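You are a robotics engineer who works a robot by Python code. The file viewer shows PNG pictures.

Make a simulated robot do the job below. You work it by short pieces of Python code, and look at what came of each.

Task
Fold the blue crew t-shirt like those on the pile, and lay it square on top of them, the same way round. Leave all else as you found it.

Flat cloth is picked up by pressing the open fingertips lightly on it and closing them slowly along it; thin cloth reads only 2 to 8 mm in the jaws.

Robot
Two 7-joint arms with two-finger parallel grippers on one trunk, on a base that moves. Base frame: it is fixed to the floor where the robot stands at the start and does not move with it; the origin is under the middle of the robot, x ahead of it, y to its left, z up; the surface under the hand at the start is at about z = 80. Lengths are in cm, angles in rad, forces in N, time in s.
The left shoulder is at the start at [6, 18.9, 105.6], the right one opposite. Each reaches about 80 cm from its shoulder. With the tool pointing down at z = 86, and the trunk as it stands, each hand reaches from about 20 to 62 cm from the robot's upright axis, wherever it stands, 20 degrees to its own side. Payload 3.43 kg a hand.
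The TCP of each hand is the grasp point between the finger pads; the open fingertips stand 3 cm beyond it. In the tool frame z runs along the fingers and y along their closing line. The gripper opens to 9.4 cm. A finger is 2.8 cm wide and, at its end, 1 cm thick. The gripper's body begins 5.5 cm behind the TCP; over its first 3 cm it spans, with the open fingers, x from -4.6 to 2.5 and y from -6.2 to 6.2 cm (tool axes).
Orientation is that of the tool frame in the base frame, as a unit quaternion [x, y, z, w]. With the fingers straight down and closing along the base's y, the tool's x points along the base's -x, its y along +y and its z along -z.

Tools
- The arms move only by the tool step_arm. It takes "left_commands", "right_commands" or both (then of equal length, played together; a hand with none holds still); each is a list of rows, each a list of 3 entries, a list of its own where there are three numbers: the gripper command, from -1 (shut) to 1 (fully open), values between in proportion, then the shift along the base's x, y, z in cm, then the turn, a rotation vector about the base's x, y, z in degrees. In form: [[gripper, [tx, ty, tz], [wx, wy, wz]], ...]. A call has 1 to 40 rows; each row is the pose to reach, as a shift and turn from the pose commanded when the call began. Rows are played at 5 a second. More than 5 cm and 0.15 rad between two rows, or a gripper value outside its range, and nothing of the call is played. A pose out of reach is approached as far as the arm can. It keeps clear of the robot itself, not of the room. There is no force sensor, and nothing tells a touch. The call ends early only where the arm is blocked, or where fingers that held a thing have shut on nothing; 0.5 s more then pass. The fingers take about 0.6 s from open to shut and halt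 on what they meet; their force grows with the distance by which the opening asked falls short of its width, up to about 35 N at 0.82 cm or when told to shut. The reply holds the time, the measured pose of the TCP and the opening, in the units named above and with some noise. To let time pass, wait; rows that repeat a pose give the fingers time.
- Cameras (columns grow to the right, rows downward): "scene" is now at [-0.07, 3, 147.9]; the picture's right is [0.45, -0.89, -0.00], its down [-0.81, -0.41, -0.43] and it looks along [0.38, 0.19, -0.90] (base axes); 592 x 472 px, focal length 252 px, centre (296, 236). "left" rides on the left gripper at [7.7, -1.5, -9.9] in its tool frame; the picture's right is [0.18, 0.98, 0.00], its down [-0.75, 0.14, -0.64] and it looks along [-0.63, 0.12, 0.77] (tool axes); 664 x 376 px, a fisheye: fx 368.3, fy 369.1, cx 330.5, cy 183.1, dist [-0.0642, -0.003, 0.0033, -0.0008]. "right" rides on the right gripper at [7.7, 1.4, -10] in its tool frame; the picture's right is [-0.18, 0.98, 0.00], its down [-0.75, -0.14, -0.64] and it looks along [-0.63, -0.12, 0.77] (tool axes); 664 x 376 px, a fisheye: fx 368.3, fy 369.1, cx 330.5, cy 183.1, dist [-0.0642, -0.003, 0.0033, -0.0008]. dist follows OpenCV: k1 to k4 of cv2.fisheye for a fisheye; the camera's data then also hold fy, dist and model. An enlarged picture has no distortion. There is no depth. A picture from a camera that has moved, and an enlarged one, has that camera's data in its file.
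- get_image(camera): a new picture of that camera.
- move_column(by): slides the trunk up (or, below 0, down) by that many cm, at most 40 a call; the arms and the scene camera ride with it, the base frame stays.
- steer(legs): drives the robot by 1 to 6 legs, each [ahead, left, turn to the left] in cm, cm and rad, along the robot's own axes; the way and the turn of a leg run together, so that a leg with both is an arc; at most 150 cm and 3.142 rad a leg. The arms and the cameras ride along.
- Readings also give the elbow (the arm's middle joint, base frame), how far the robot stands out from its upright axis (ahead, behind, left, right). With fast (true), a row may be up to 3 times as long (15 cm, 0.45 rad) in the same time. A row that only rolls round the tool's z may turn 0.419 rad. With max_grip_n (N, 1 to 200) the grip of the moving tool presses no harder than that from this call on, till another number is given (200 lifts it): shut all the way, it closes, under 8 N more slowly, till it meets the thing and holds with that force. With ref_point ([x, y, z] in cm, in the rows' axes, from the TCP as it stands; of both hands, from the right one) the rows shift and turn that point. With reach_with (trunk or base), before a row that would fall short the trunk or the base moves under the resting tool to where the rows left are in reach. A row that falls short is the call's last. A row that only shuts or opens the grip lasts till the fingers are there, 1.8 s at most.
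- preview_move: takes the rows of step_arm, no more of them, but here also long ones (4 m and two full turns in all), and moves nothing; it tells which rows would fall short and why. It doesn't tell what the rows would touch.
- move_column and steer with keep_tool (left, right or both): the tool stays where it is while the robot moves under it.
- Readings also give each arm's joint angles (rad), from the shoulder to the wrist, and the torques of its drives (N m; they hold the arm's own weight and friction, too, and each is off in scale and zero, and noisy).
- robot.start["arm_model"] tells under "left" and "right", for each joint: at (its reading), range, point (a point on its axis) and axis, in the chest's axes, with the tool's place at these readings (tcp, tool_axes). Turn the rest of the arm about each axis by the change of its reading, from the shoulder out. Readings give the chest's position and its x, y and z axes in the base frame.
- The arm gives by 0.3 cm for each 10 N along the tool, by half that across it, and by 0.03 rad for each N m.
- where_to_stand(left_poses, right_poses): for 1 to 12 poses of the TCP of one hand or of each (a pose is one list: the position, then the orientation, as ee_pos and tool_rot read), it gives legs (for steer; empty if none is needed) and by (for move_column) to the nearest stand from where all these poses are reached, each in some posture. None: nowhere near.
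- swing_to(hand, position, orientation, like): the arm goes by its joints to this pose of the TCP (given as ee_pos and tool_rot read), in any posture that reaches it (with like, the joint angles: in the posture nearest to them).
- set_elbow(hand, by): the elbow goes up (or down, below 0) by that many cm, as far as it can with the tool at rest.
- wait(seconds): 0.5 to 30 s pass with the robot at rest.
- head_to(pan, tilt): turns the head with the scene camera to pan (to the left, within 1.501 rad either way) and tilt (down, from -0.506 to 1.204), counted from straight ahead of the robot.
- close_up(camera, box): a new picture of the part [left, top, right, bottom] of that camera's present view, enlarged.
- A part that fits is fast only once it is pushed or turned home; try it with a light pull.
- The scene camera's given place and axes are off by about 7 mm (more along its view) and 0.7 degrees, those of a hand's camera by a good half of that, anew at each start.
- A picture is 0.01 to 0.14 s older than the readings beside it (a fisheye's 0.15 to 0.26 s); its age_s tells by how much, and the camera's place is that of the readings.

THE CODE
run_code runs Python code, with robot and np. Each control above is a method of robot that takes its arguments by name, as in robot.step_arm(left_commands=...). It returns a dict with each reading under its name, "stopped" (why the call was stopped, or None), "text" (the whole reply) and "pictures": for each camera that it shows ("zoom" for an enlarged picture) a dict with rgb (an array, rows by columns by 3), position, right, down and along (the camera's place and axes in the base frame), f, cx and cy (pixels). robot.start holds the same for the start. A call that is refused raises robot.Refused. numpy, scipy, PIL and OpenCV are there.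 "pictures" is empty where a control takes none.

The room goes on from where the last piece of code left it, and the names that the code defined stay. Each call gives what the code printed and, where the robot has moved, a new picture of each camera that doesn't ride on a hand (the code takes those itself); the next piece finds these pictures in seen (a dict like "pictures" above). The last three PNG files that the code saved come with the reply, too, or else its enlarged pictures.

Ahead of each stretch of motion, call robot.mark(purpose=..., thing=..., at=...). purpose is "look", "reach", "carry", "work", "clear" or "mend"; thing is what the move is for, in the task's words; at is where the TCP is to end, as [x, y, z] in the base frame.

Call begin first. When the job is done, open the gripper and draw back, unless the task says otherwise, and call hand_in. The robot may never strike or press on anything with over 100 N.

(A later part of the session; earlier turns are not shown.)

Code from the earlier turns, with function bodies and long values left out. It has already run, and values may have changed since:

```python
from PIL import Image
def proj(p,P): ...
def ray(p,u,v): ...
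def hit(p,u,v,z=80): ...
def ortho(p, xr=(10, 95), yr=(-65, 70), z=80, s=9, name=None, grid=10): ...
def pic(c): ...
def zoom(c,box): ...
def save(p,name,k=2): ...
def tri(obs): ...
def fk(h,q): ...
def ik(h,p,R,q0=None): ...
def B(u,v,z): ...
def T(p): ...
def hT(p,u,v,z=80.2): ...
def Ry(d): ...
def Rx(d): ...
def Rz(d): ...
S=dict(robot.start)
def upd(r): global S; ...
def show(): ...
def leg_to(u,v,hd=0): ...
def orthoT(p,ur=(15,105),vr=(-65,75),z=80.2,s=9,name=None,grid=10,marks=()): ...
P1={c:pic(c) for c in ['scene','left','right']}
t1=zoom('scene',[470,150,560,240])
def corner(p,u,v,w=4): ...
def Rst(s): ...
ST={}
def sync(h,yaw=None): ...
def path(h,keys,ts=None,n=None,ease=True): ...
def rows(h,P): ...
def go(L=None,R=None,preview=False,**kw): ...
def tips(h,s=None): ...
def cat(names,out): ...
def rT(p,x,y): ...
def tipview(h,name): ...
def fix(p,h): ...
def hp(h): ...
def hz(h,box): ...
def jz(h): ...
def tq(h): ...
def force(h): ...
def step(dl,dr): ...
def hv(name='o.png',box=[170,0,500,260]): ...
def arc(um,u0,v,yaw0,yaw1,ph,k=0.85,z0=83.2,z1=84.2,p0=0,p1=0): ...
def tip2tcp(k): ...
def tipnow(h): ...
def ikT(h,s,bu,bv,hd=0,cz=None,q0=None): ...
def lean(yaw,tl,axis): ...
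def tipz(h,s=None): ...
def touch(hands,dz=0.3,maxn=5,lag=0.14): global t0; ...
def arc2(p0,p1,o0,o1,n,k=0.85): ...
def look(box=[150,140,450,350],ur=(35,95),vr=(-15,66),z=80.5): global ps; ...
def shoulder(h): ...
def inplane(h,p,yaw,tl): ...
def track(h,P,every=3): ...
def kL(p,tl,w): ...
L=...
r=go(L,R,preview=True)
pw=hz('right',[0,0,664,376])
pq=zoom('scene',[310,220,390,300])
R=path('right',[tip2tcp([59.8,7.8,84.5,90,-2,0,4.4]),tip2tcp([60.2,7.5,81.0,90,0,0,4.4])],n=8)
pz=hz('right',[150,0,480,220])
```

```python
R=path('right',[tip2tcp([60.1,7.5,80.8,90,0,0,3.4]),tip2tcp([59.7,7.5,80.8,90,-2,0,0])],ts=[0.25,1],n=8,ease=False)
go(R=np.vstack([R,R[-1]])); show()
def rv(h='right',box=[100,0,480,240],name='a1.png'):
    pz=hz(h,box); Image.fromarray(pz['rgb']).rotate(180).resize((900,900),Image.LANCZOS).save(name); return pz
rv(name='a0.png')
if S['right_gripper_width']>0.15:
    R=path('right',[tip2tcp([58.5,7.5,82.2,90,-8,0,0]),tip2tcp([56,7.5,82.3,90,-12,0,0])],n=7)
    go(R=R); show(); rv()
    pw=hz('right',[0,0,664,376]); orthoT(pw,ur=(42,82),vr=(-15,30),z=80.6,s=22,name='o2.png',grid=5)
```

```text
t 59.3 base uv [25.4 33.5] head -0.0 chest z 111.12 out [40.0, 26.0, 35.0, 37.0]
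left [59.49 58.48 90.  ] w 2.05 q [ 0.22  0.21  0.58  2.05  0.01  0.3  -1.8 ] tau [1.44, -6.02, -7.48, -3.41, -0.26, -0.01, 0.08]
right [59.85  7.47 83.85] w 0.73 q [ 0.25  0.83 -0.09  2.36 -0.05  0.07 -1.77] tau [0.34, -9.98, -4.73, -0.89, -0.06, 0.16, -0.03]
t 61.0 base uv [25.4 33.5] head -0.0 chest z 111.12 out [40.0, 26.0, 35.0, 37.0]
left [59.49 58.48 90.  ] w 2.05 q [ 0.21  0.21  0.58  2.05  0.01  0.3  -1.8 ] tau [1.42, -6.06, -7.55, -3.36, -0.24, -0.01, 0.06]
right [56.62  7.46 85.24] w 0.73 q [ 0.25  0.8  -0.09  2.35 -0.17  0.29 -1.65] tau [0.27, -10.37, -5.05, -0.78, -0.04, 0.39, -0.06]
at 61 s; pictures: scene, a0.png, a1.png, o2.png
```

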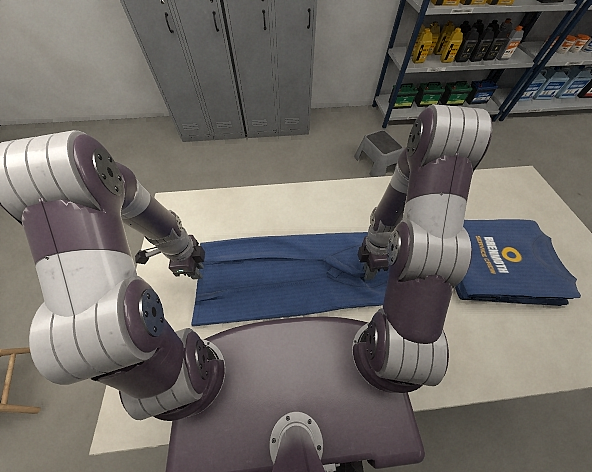

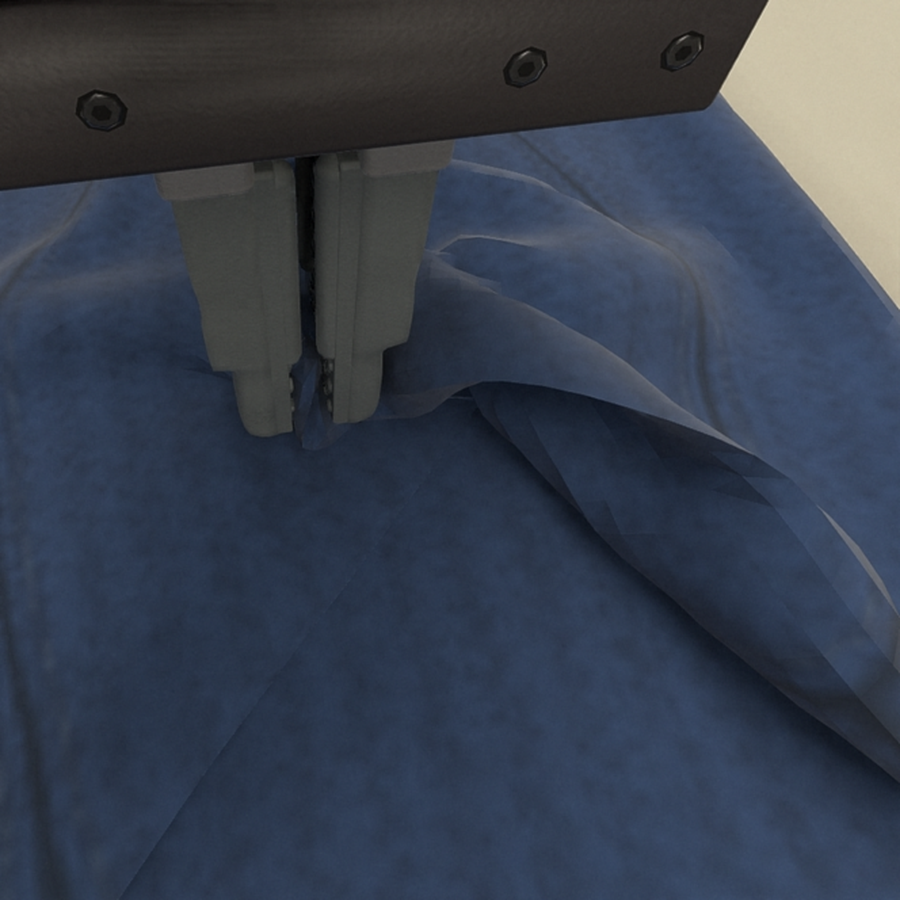

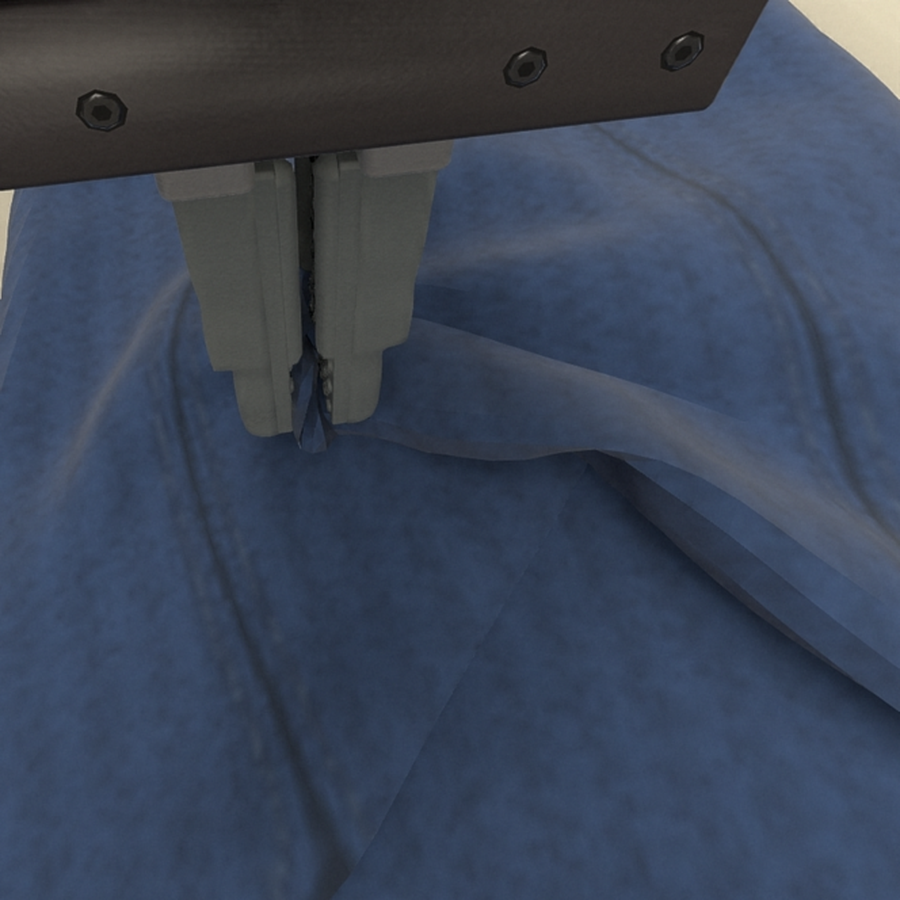

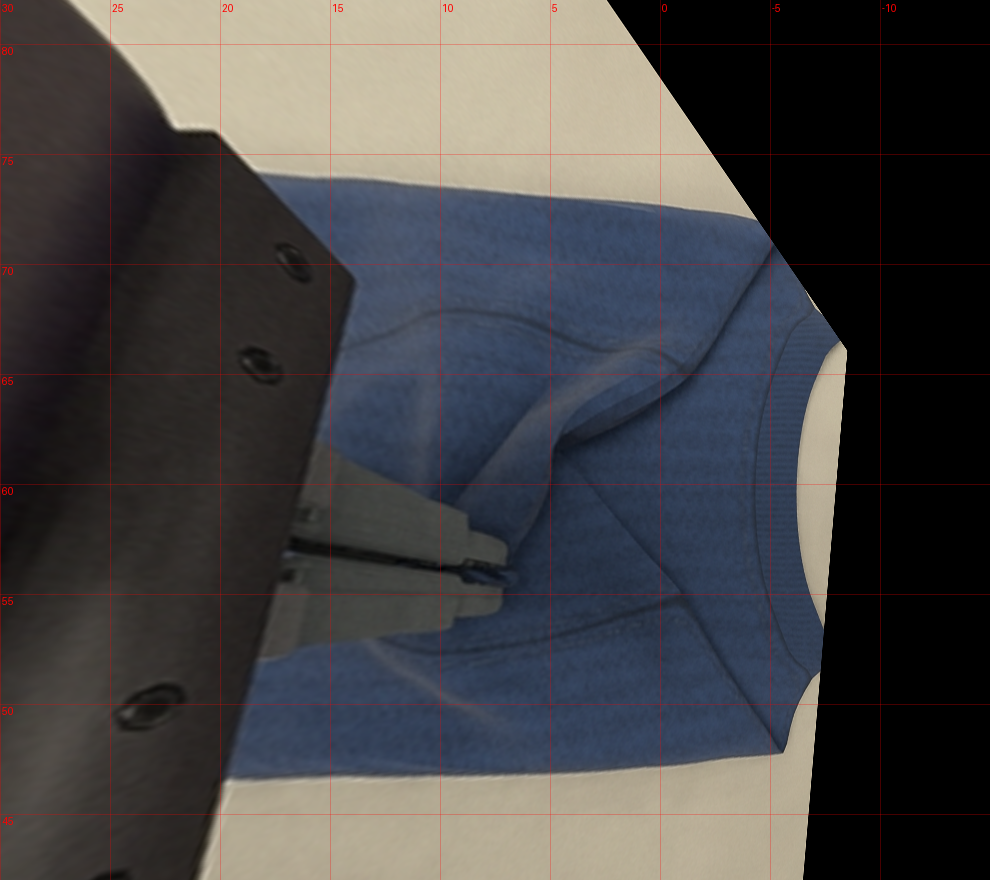

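```python
robot.mark(purpose='clear',thing='far sleeve of the blue t-shirt',at=B(55,12,93).tolist())
R=path('right',[tip2tcp([56.0,7.5,81.5,90,-12,0,0]),tip2tcp([55.2,7.6,81.4,90,-12,0,2.2]),tip2tcp([52.3,7.9,81.3,90,-13,0,2.4]),tip2tcp([51,8.2,82.5,90,-14,0,2.4]),tip2tcp([55,12,90,80,-10,0,3.5])],n=16)
go(R=R); show()
pw=hz('right',[0,0,664,376]); orthoT(pw,ur=(42,82),vr=(-15,30),z=80.6,s=22,name='o2.png',grid=5)
rv(box=[100,0,480,240])
print('right leg foot',hT(P1['scene'],474,326,0),'left leg',[hT(P1['scene'],203,330,z) for z in (0,20,40,60)],'table corners',hT(P1['scene'],510,120,80),hT(P1['scene'],161,141,80))
pp=zoom('scene',[430,200,592,330]); save(pp,'p.png',1.8)
```

```text
t 64.8 base uv [25.4 33.5] head -0.0 chest z 110.74 out [39.0, 26.0, 35.0, 32.0]
left [59.52 58.5  89.98] w 2.05 q [ 0.21  0.24  0.52  2.09  0.01  0.3  -1.8 ] tau [1.47, -6.01, -7.47, -3.47, -0.18, 0.0, 0.02]
right [55.56 11.97 93.04] w 3.53 q [ 0.1   0.49 -0.12  2.49 -0.04  0.45 -1.46] tau [0.89, -8.23, -4.94, -1.93, 0.05, 0.19, -0.08]
right leg foot [ 25.7 -71.8   0. ] left leg [array([39.2, 82.2,  0. ]), array([34.2, 75.6, 20. ]), array([29.2, 69. , 40. ]), array([24.2, 62.4, 60. ])] table corners [ 99.1 -76.1  80. ] [99.7 81.2 80. ]
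at 65 s; pictures: scene, o2.png, a1.png, p.png
```

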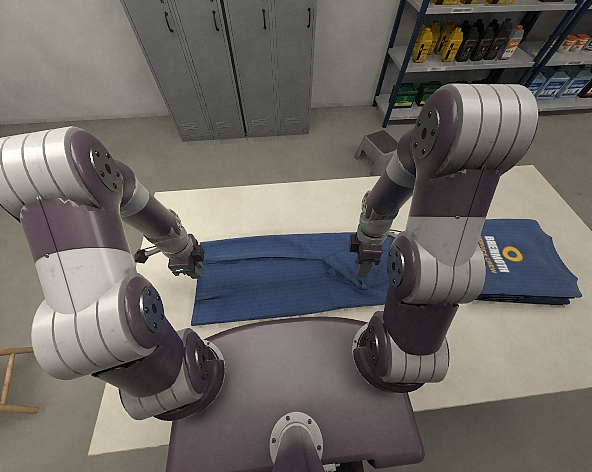

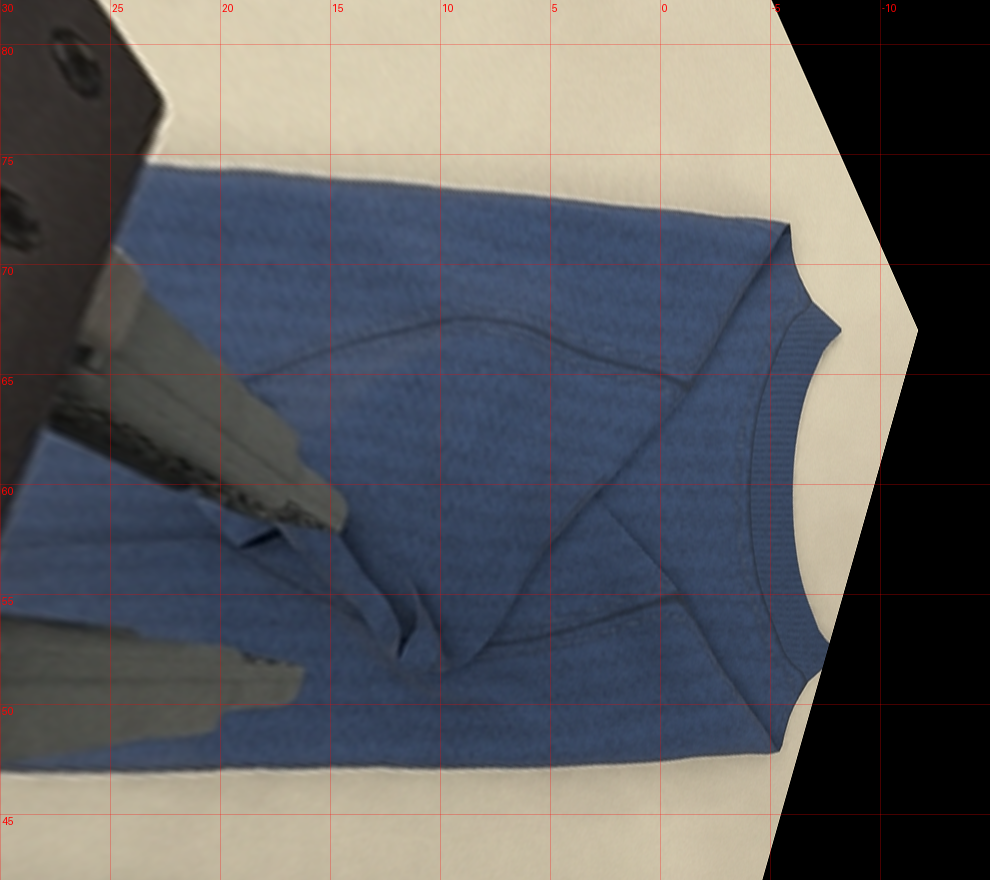

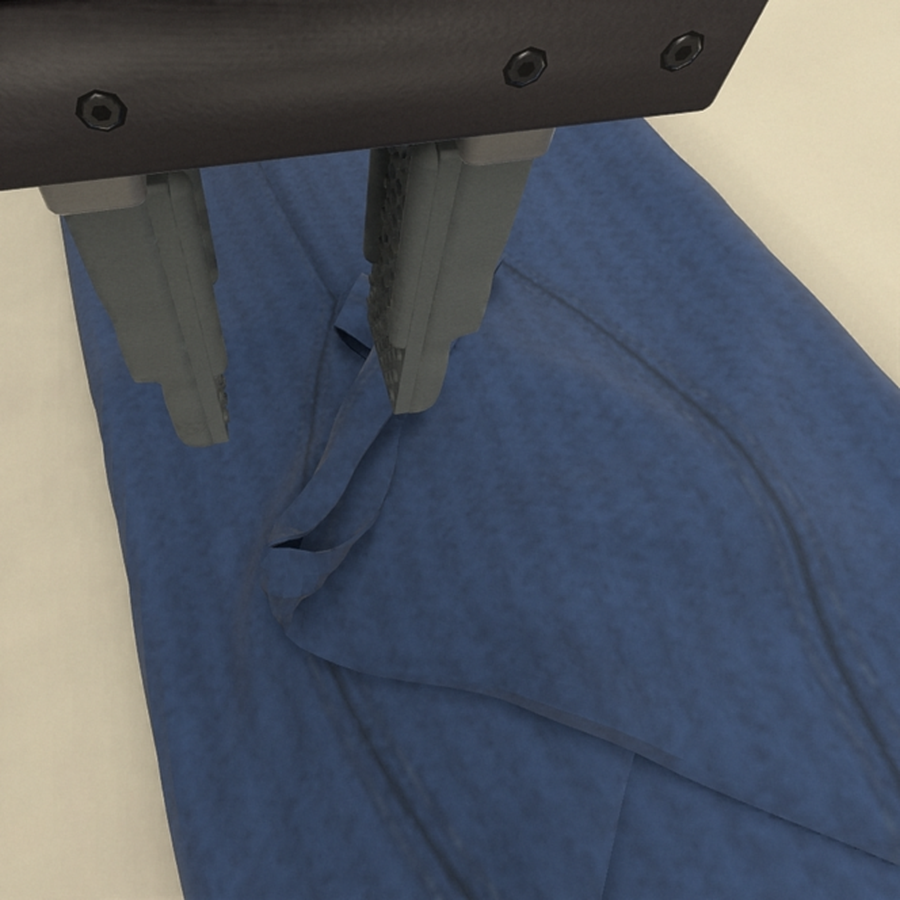

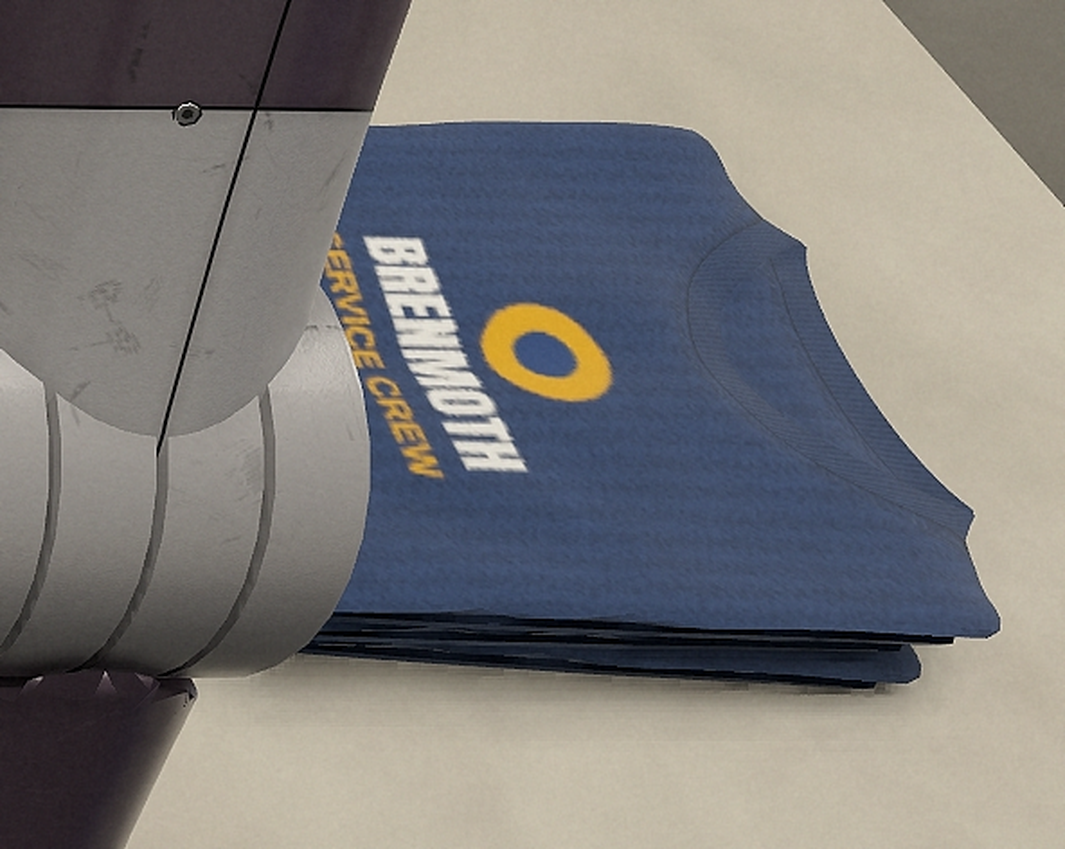

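```python
for nm,o in [('far tip',[(pp,806/1.8,246/1.8),(t1,522/1.6,192/1.6)]),('near tip',[(pp,974/1.8,514/1.8),(t1,690/1.6,447/1.6)]),('near corner',[(pp,999/1.8,630/1.8),(t1,704/1.6,548/1.6)]),('hem bottom',[(pp,877/1.8,688/1.8),(t1,575/1.6,644/1.6)]),('hem top',[(pp,953/1.8,643/1.8),(t1,655/1.6,566/1.6)])]:
    X,e=tri(o); print(nm,T(X).round(2),e)
print('H top',hT(pp,527/1.8,471/1.8,85),'B bottom',hT(pp,363/1.8,236/1.8,85),'W top',hT(pp,443/1.8,478/1.8,85))
for bv in (41,43,45):
    print(bv,ikT('left',[69.3,58.5,83.2,-172,0,0,4],21,bv,q0=[0,.7,.3,1.6,0,.5,-2.8]),ikT('right',[51.3,58.5,83.2,-4,0,0,4],21,bv,q0=[.9,.7,.3,1.6,0,.5,.9]))
robot.mark(purpose='reach',thing='hem of the blue t-shirt',at=B(51.3,58.5,83.2).tolist())
upd(robot.steer(legs=[leg_to(21,43)])); show()
sync('left'); sync('right')
L=path('left',[[69.3,58.5,87,-170,0,0,4.2]],n=20)
R=path('right',[[51.3,45,92,25,-3,0,4.2],[51.3,58.5,87,0,0,0,4.2]],ts=[.6,1],n=20)
r=go(L,R,preview=True)
```

```text
far tip [ 63.29 -57.07  82.8 ] [0.06, 0.06]
near tip [ 48.61 -55.04  83.02] [0.07, 0.07]
near corner [ 43.12 -51.1   84.  ] [0.09, 0.09]
hem bottom [ 42.24 -49.42  79.05] [0.04, 0.04]
hem top [ 42.93 -49.56  83.29] [0.11, 0.11]
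H top [ 52.  -33.6  85. ] B bottom [ 65.  -32.6  85. ] W top [ 52.1 -29.6  85. ]
41 (array([-0.03,  0.78,  0.32,  1.57,  0.  ,  0.47, -2.97]), np.float64(0.0)) (array([-0.98,  0.82,  0.3 ,  1.51,  0.  ,  0.52,  1.05]), np.float64(0.0))
43 (array([-0.08,  0.78,  0.32,  1.56,  0.  ,  0.48, -2.92]), np.float64(0.0)) (array([-0.96,  0.78,  0.32,  1.57,  0.  ,  0.47,  1.02]), np.float64(0.0))
45 (array([-0.13,  0.79,  0.32,  1.56,  0.  ,  0.48, -2.88]), np.float64(0.0)) (array([-0.93,  0.73,  0.35,  1.63,  0.  ,  0.42,  1.  ]), np.float64(0.0))
t 66.4 base uv [21.4 42.8] head -0.2 chest z 110.72 out [39.0, 26.0, 35.0, 32.0]
left [55.02 67.99 89.98] w 2.05 q [ 0.21  0.24  0.52  2.09 -0.    0.29 -1.78] tau [1.35, -5.88, -7.42, -3.51, -0.21, 0.0, 0.02]
right [51.12 21.49 93.03] w 3.53 q [ 0.1   0.49 -0.12  2.49 -0.04  0.45 -1.46] tau [0.07, -7.67, -5.08, -2.41, -0.09, 0.26, -0.03]
every row is in reach
at 66 s; pictures: scene
```

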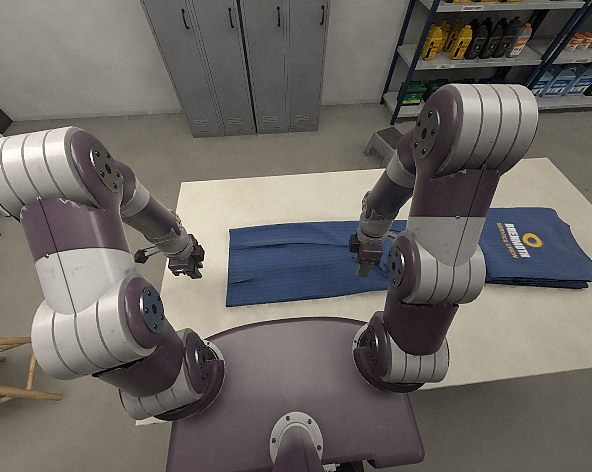

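```python
go(L,R); show()
orthoT(hp('left'),ur=(56,80),vr=(46,70),z=80.5,s=25,name='o1.png',grid=2,marks=tips('left'))
orthoT(hp('right'),ur=(42,66),vr=(46,70),z=80.5,s=25,name='o2.png',grid=2,marks=tips('right'))
cat(['o1.png','o2.png'],'o.png')
```

```text
t 71.3 base uv [21.4 42.8] head -0.2 chest z 110.72 out [58.0, 26.0, 26.0, 28.0]
left [69.33 58.48 87.02] w 4.06 q [-0.09  0.65  0.37  1.57 -0.    0.55 -2.88] tau [1.38, -9.83, -9.05, -4.58, -0.22, -0.02, 0.08]
right [51.34 58.46 86.94] w 4.12 q [-0.96  0.89 -0.12  1.88 -0.    0.49  0.97] tau [0.32, -13.36, -7.42, -3.13, 0.04, 0.07, -0.07]
at 71 s; pictures: scene, o.png
```

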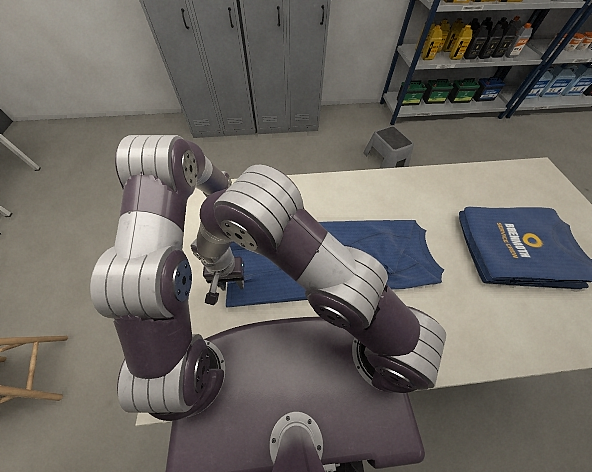

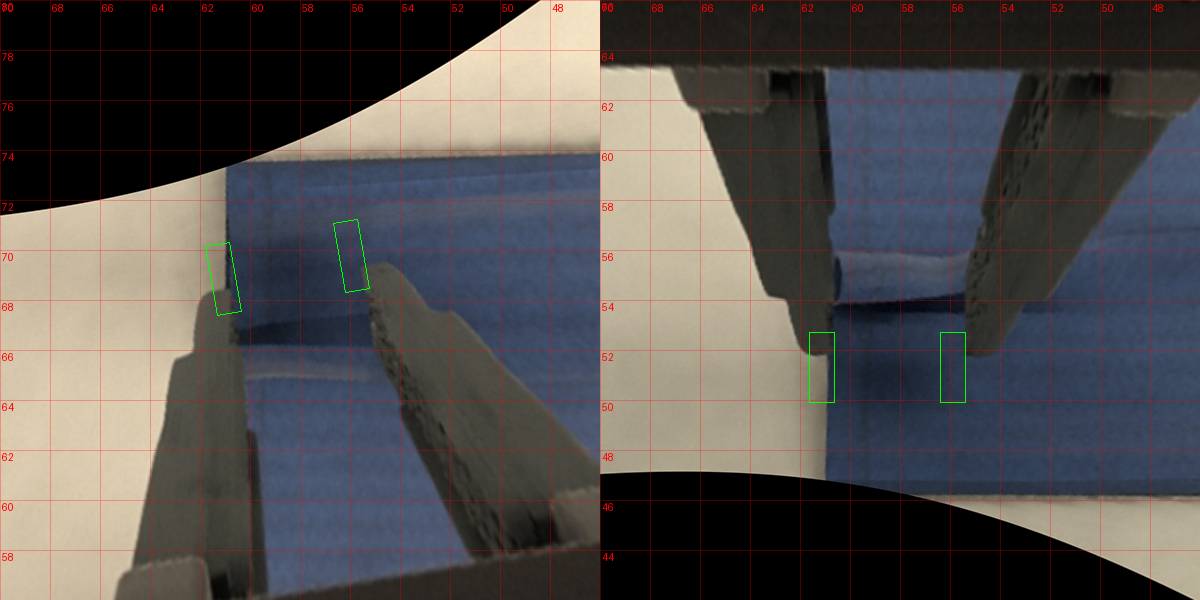

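```python
L=path('left',[[69.7,58.2,83.7,-172,0,0,4.2]],n=4)
R=path('right',[[50.8,58.2,83.8,0,0,0,4.2]],n=4)
go(L,R)
touch(['left','right'],maxn=4,lag=0.17)
hv('o0.png')
l=ST['left'].copy(); l[1]-=1.6; l[6]=0
r_=ST['right'].copy(); r_[1]-=1.6; r_[6]=0
L=path('left',[l],n=9,ease=False); R=path('right',[r_],n=9,ease=False)
go(np.vstack([L,L[-1]]),np.vstack([R,R[-1]])); show(); print(tipnow('left'),tipnow('right'))
hv()
```

```text
right z 83.5 tip 80.5 lag 0.05 F 2.1
left z 83.4 tip 80.4 lag 0.04 F 1.1
right z 83.2 tip 80.2 lag 0.21 F 6.2
left z 83.1 tip 80.1 lag 0.23 F 4.4
t 76.7 base uv [21.4 42.8] head -0.2 chest z 110.75 out [59.0, 26.0, 26.0, 28.0]
left [69.69 56.54 83.41] w 0.82 q [-0.13  0.74  0.39  1.51 -0.01  0.5  -2.87] tau [0.85, -7.8, -6.81, -3.02, -0.02, -0.04, 0.04]
right [50.85 56.58 83.42] w 0.86 q [-0.94  0.92 -0.06  1.92  0.    0.35  0.94] tau [0.9, -10.1, -4.94, -1.18, -0.04, 0.37, -0.05]
[69.7 56.6 80.1] [50.8 56.6 80.2]
at 77 s; pictures: scene, o0.png, o.png
```

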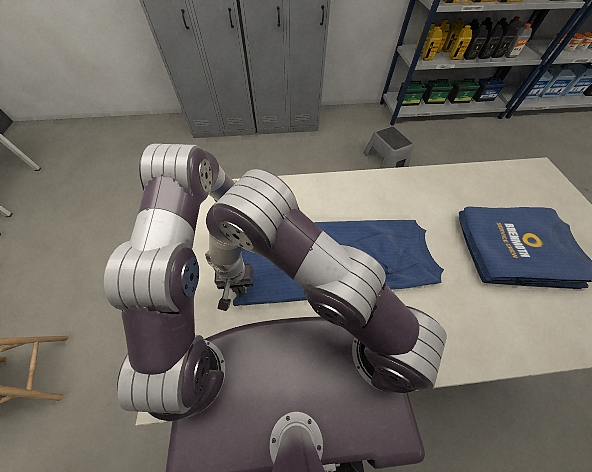

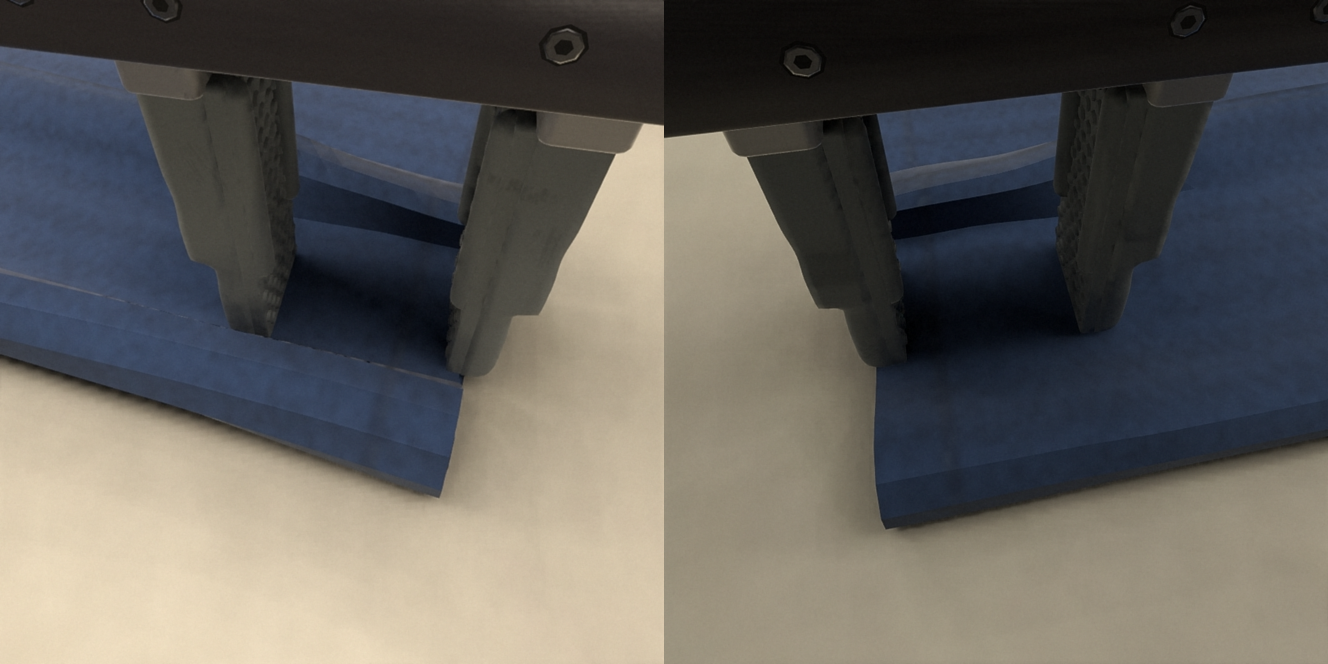

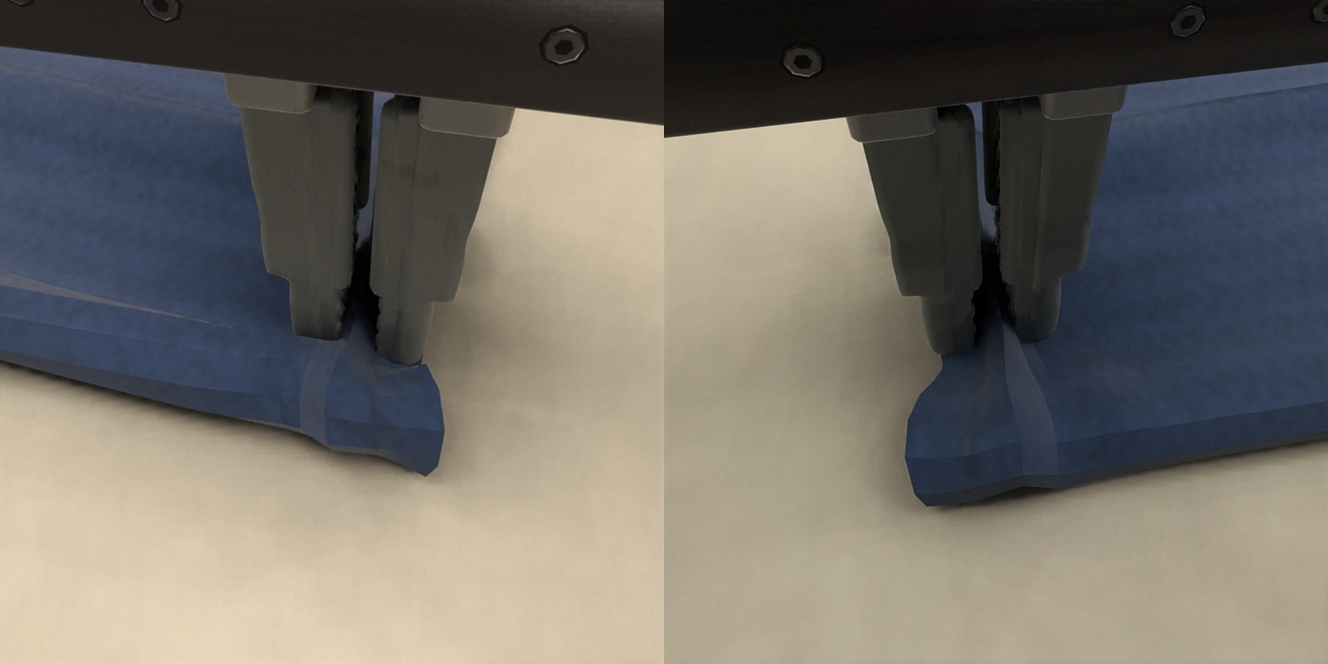

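```python
for bv in (0,-5,-10,-14):
  for roll in (25,35,45):
    print(bv,roll,ikT('left',tip2tcp([69.7,0.3,82,-182,0,roll,0]),21.4,bv,q0=[-.3,.7,.3,1.6,.5,.5,-2.2]),ikT('right',tip2tcp([50.8,0.3,82,0,0,roll,0]),21.4,bv,q0=[-.4,.7,.0,2,1,.5,-.5]))
robot.mark(purpose='work',thing='fold the hem of the blue t-shirt up to the shoulders',at=B(50.8,0,85).tolist())
L=path('left',[[69.7,55.2,89.5,-174,0,0,0],[69.7,51,96.5,-177,0,0,0],[69.7,45,102,-180,0,0,0]],n=12)
R=path('right',[[50.8,55.2,89.5,0,0,0,0],[50.8,51,96.5,0,0,0,0],[50.8,45,102,0,0,0,0]],n=12)
r=go(L,R,preview=True)
if 'every row' in r['text']:
    go(L,R); show(); hv(box=[0,0,664,376])
```

```text
0 25 (array([-0.59,  1.21, -0.21,  1.47, -0.44,  0.94, -2.28]), np.float64(1.26)) (array([-0.38,  0.18,  0.96,  1.89,  1.71,  0.41, -1.31]), np.float64(0.0))
0 35 (array([-0.63,  1.22, -0.21,  1.53, -0.58,  0.94, -2.14]), np.float64(4.55)) (array([-0.24,  0.35,  0.83,  1.99,  1.86,  0.62, -1.63]), np.float64(0.0))
0 45 (array([-0.66,  1.24, -0.21,  1.59, -0.7 ,  0.94, -2.03]), np.float64(8.13)) (array([-0.11,  0.54,  0.73,  2.03,  1.83,  0.81, -1.79]), np.float64(0.0))
-5 25 (array([-0.51,  0.97,  0.21,  1.31, -0.48,  0.94, -2.33]), np.float64(0.0)) (array([-0.55,  0.25,  0.91,  1.83,  1.78,  0.38, -1.2 ]), np.float64(0.0))
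-5 35 (array([-0.56,  1.21, -0.21,  1.58, -0.63,  0.94, -2.16]), np.float64(2.68)) (array([-0.43,  0.41,  0.77,  1.97,  2.  ,  0.61, -1.57]), np.float64(0.0))
-5 45 (array([-0.59,  1.23, -0.21,  1.65, -0.75,  0.94, -2.03]), np.float64(6.2)) (array([-0.31,  0.57,  0.68,  2.03,  2.  ,  0.83, -1.74]), np.float64(0.0))
-10 25 (array([-0.41,  0.89,  0.27,  1.4 , -0.54,  0.85, -2.35]), np.float64(0.0)) (array([-0.69,  0.35,  0.81,  1.78,  1.79,  0.34, -1.07]), np.float64(0.0))
-10 35 (array([-0.48,  1.19, -0.21,  1.63, -0.67,  0.94, -2.19]), np.float64(0.95)) (array([-0.59,  0.48,  0.68,  1.93,  2.1 ,  0.58, -1.49]), np.float64(0.0))
-10 45 (array([-0.51,  1.21, -0.21,  1.69, -0.81,  0.94, -2.04]), np.float64(4.4)) (array([-0.49,  0.63,  0.59,  2.01,  2.14,  0.83, -1.67]), np.float64(0.0))
-14 25 (array([-0.33,  0.84,  0.31,  1.45, -0.6 ,  0.79, -2.37]), np.float64(0.0)) (array([-0.78,  0.46,  0.68,  1.75,  1.77,  0.31, -0.95]), np.float64(0.0))
-14 35 (array([-0.4 ,  0.98,  0.18,  1.44, -0.71,  0.94, -2.23]), np.float64(0.0)) (array([-0.7 ,  0.54,  0.61,  1.88,  2.13,  0.54, -1.4 ]), np.float64(0.0))
-14 45 (array([-0.44,  1.21, -0.21,  1.72, -0.86,  0.94, -2.05]), np.float64(3.07)) (array([-0.62,  0.68,  0.52,  1.98,  2.21,  0.8 , -1.6 ]), np.float64(0.0))
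every row is in reach
t 79.8 base uv [21.4 42.8] head -0.2 chest z 110.8 out [58.0, 26.0, 28.0, 28.0]
left [ 69.54  44.92 101.8 ] w 0.73 q [-0.39  0.62 -0.02  1.58 -0.01  0.95 -2.75] tau [1.6, -9.59, -9.01, -6.16, -0.22, -0.03, 0.01]
right [ 50.84  44.81 101.98] w 0.86 q [-0.72  0.29 -0.09  2.24 -0.    0.7   0.73] tau [0.29, -6.9, -5.92, -4.6, -0.04, 0.12, 0.0]
at 80 s; pictures: scene, o.png
```

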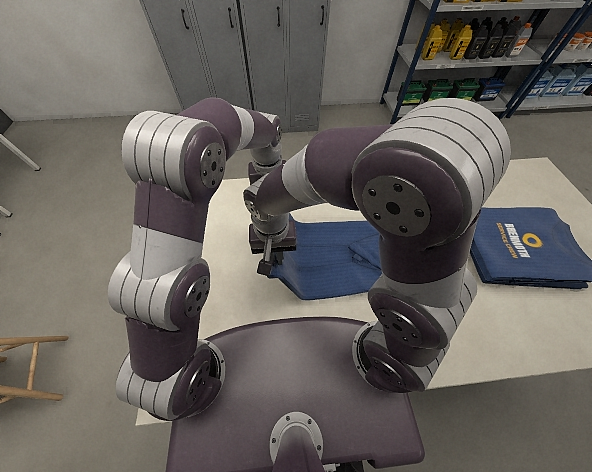

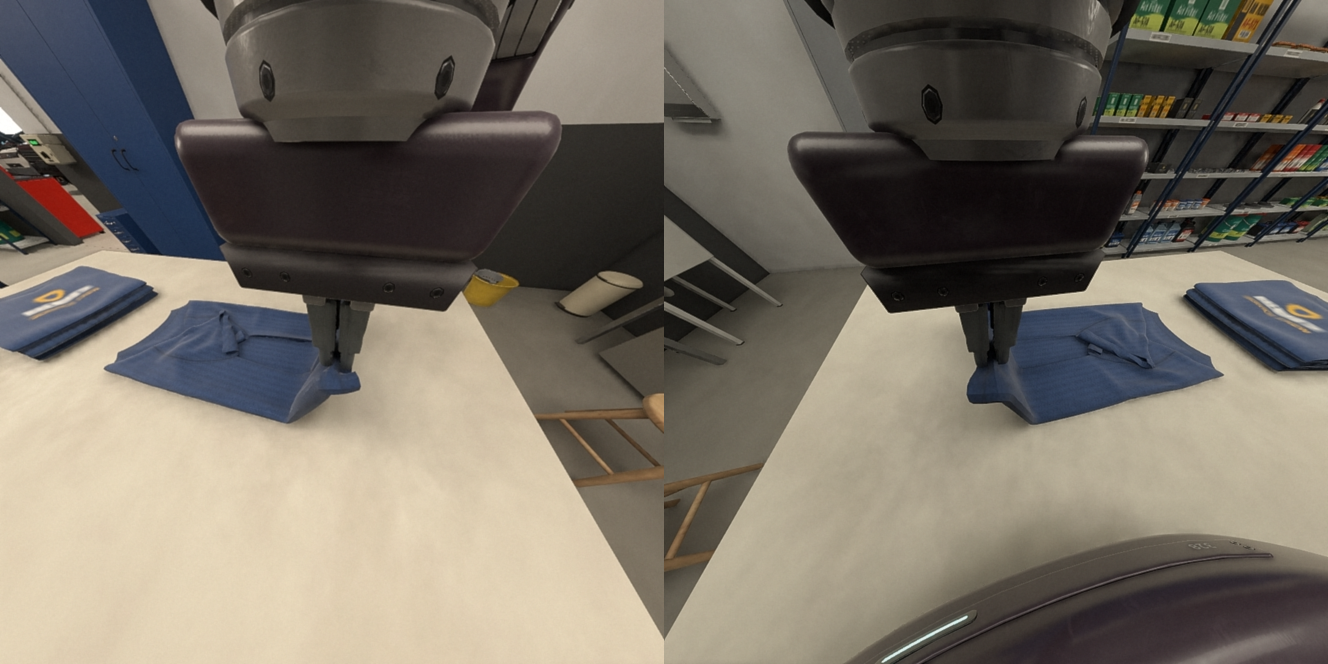

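```python
for bv in (7,0):
  for roll,pitch in ((20,10),(25,12),(30,15),(35,18)):
    print(bv,roll,pitch,ikT('left',tip2tcp([69.7,0.3,82,-180,pitch,roll,0]),21.4,bv,q0=[-.3,.7,.3,1.6,-.5,.5,-2.2]))
upd(robot.steer(legs=[leg_to(21.4,9)])); show()
upd(robot.steer(legs=[leg_to(21.4,0.5)],keep_tool='both')); show()
sync('left'); sync('right'); print(ST)
hv(box=[0,0,664,376])
```

```text
7 20 10 (array([-0.72,  1.05,  0.15,  1.19, -0.48,  0.91, -2.12]), np.float64(0.0))
7 25 12 (array([-0.75,  1.25, -0.21,  1.38, -0.58,  0.94, -2.04]), np.float64(0.41))
7 30 15 (array([-0.79,  1.26, -0.21,  1.42, -0.69,  0.94, -1.94]), np.float64(1.49))
7 35 18 (array([-0.82,  1.27, -0.21,  1.47, -0.8 ,  0.94, -1.86]), np.float64(2.72))
0 20 10 (array([-0.61,  0.9 ,  0.25,  1.4 , -0.59,  0.74, -2.1 ]), np.float64(0.0))
0 25 12 (array([-0.65,  0.93,  0.25,  1.36, -0.67,  0.82, -2.02]), np.float64(0.0))
0 30 15 (array([-0.69,  0.96,  0.26,  1.34, -0.77,  0.88, -1.93]), np.float64(0.0))
0 35 18 (array([-0.73,  1.03,  0.18,  1.37, -0.86,  0.94, -1.85]), np.float64(0.0))
t 82.2 base uv [21.6  9.2] head 0.4 chest z 110.82 out [58.0, 26.0, 28.0, 28.0]
left [ 69.71  11.53 101.79] w 0.73 q [-0.39  0.62 -0.02  1.58 -0.    0.95 -2.76] tau [0.87, -9.55, -9.42, -6.22, -0.25, -0.01, 0.1]
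right [ 51.02  11.31 101.96] w 0.86 q [-0.72  0.29 -0.09  2.24 -0.    0.7   0.73] tau [0.48, -8.03, -5.72, -4.1, -0.04, 0.01, -0.04]
t 85.0 base uv [21.4  0.7] head 0.0 chest z 110.82 out [59.0, 26.0, 27.0, 28.0]
left [ 69.69  11.46 101.76] w 0.73 q [-0.19  0.53  0.02  1.68  0.    0.9  -2.95] tau [1.26, -9.63, -8.8, -5.52, -0.25, -0.07, 0.11]
right [ 51.04  11.26 101.91] w 0.86 q [-0.9   0.47 -0.11  1.98 -0.    0.81  0.9 ] tau [0.13, -10.58, -6.61, -4.4, 0.02, 0.04, -0.07]
{'left': array([  69.68548197,   11.46260891,  101.76      , -179.64510268,
          0.60917032,   -0.27423818,    0.        ]), 'right': array([ 5.10359748e+01,  1.12604117e+01,  1.01910000e+02,  1.92856685e-03,
       -1.00818089e-01, -1.26977359e-01,  0.00000000e+00])}
at 85 s; pictures: scene, o.png
```

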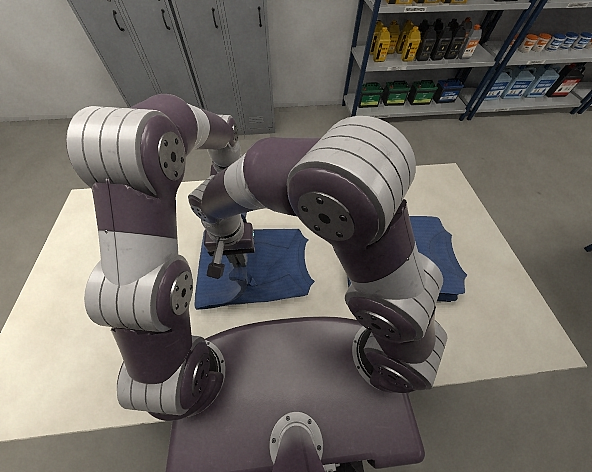

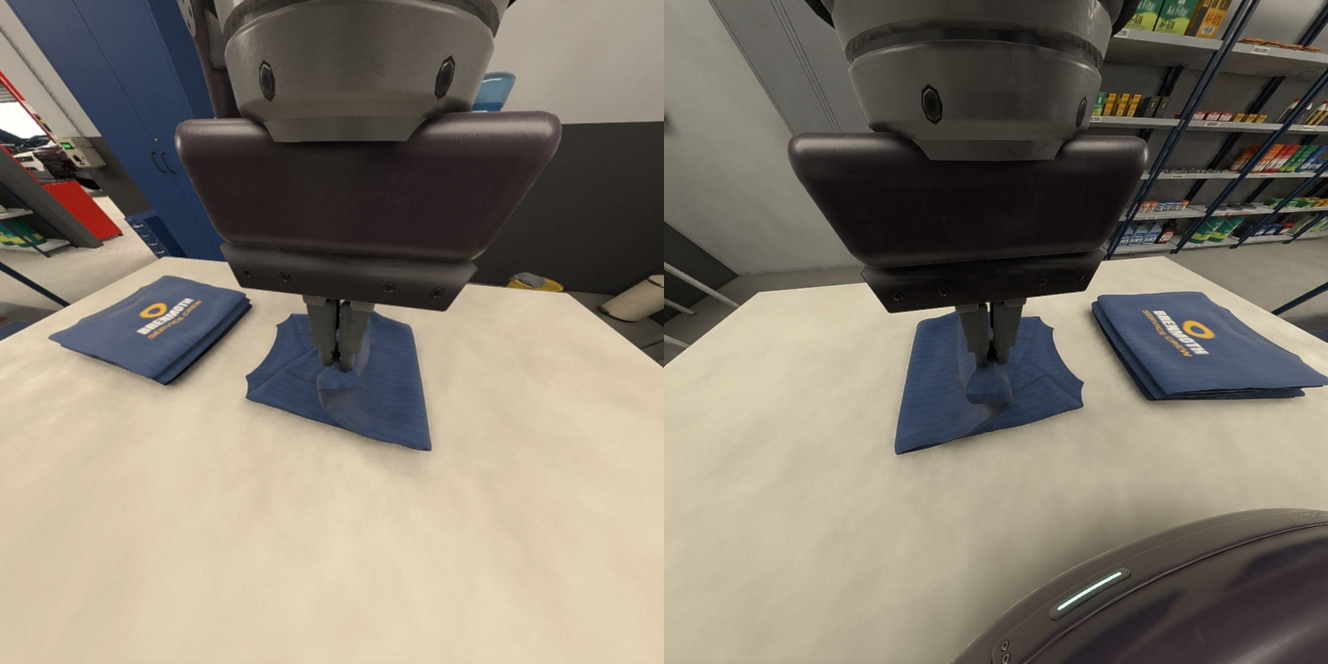

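```python
pl=hz('left',[0,0,664,376]); pr=hz('right',[0,0,664,376])
orthoT(pl,ur=(42,80),vr=(-14,36),z=80.5,s=14,name='o1.png',grid=5)
orthoT(pr,ur=(42,80),vr=(-14,36),z=80.5,s=14,name='o2.png',grid=5)
cat(['o1.png','o2.png'],'o.png')
ps=zoom('scene',[180,200,330,320]); orthoT(ps,ur=(42,80),vr=(-14,36),z=80.5,s=20,name='o3.png',grid=5)
```

```text
at 85 s; pictures: o.png, o3.png
```

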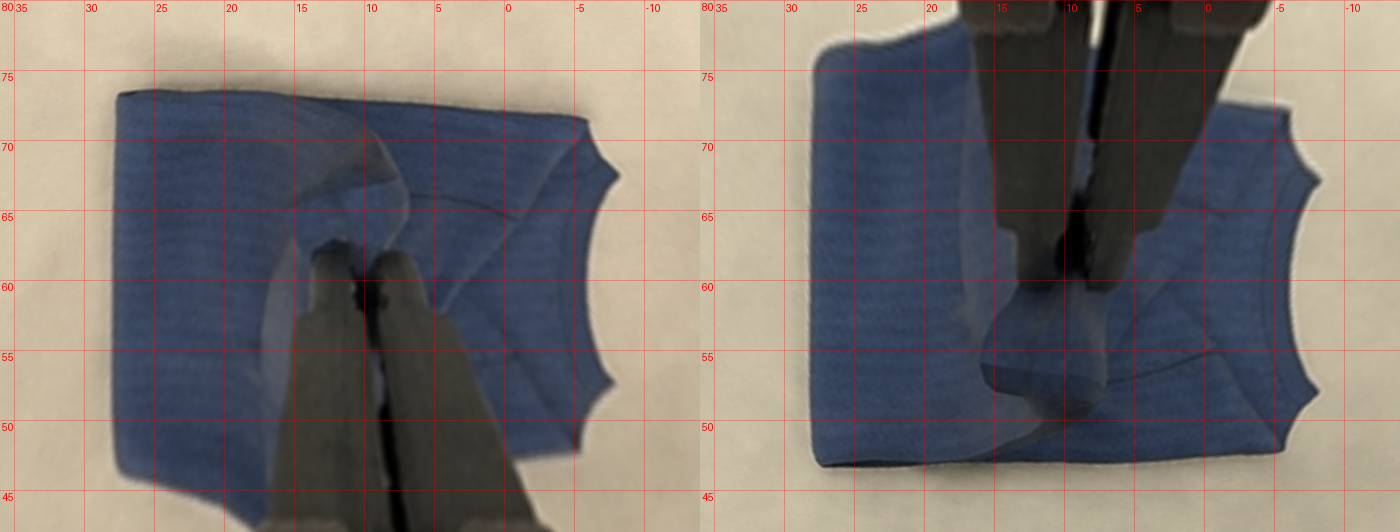

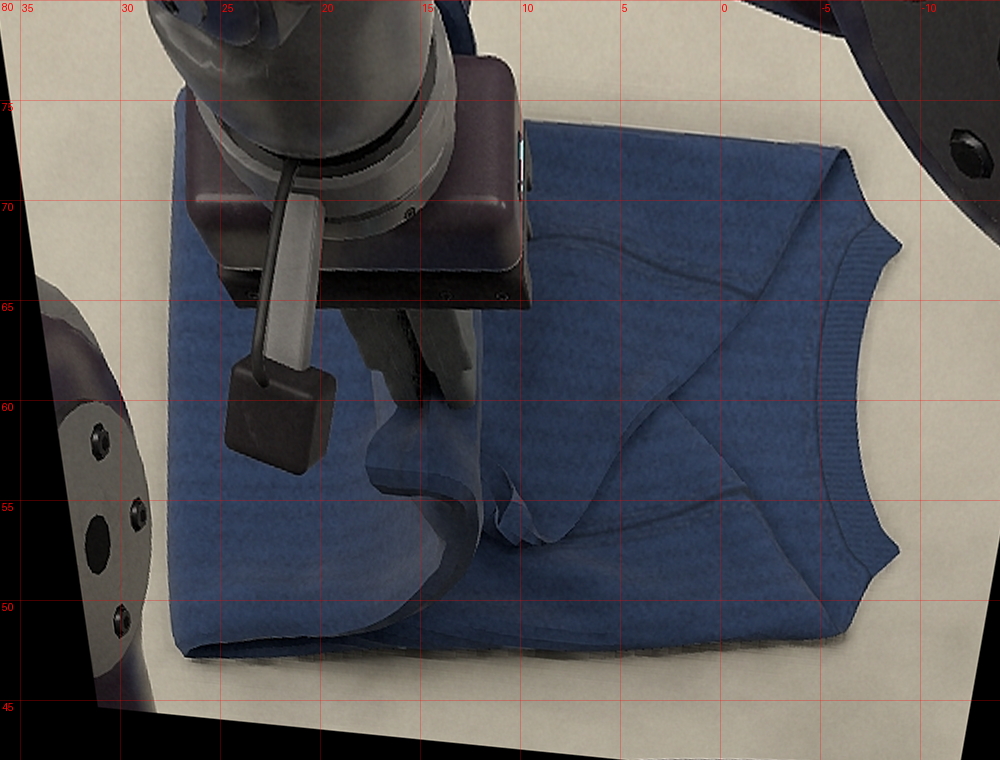

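```python
L=path('left',[tip2tcp([69.6,6.2,93,-180,8,8,0]),tip2tcp([69.5,2.0,86.5,-182,14,22,0]),tip2tcp([69.4,-0.2,82.3,-182,18,33,0])],n=16)
R=path('right',[tip2tcp([50.9,6.2,93,0,-3,10,0]),tip2tcp([50.7,2.0,86.5,0,-5,26,0]),tip2tcp([50.6,-0.2,82.3,0,-5,40,0])],n=16)
track('left',L,5); track('right',R,5)
r=go(L,R,preview=True)
if 'every row' in r['text']:
    go(L,R); show(); hv(box=[80,0,584,376])
    ps=zoom('scene',[170,190,370,340]); save(ps,'s.png',1.8); orthoT(ps,ur=(42,80),vr=(-14,36),z=80.8,s=20,name='o3.png',grid=5)
```

```text
left 0 [-0.21  0.53  0.03  1.7  -0.01  0.86 -2.92] 0.0
left 5 [-0.41  0.6   0.11  1.72 -0.31  0.67 -2.51] 0.0
left 10 [-0.65  0.85  0.17  1.53 -0.74  0.78 -2.  ] 0.0
left 15 [-0.74  1.02  0.17  1.38 -0.83  0.92 -1.89] 0.0
right 0 [-0.88  0.46 -0.1   2.01  0.02  0.77  0.86] 0.0
right 5 [-0.68  0.41  0.04  2.21  0.42  0.44  0.31] 0.0
right 10 [-0.32  0.21  0.8   1.96  1.4   0.51 -1.06] 0.0
right 15 [-0.12  0.29  1.01  1.8   1.5   0.7  -1.4 ] 0.0
every row is in reach
t 89.4 base uv [21.4  0.7] head 0.0 chest z 110.79 out [54.0, 26.0, 28.0, 27.0]
left [68.46 -1.8  84.77] w 0.69 q [-0.74  1.01  0.18  1.38 -0.83  0.92 -1.9 ] tau [1.43, -11.61, -9.28, -4.57, -0.57, 0.28, 0.06]
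right [50.79 -2.15 84.55] w 0.76 q [-0.12  0.4   0.83  1.92  1.58  0.7  -1.49] tau [0.0, -8.07, -5.69, -0.53, -0.1, 0.84, -0.11]
at 89 s; pictures: scene, o.png, s.png, o3.png
```

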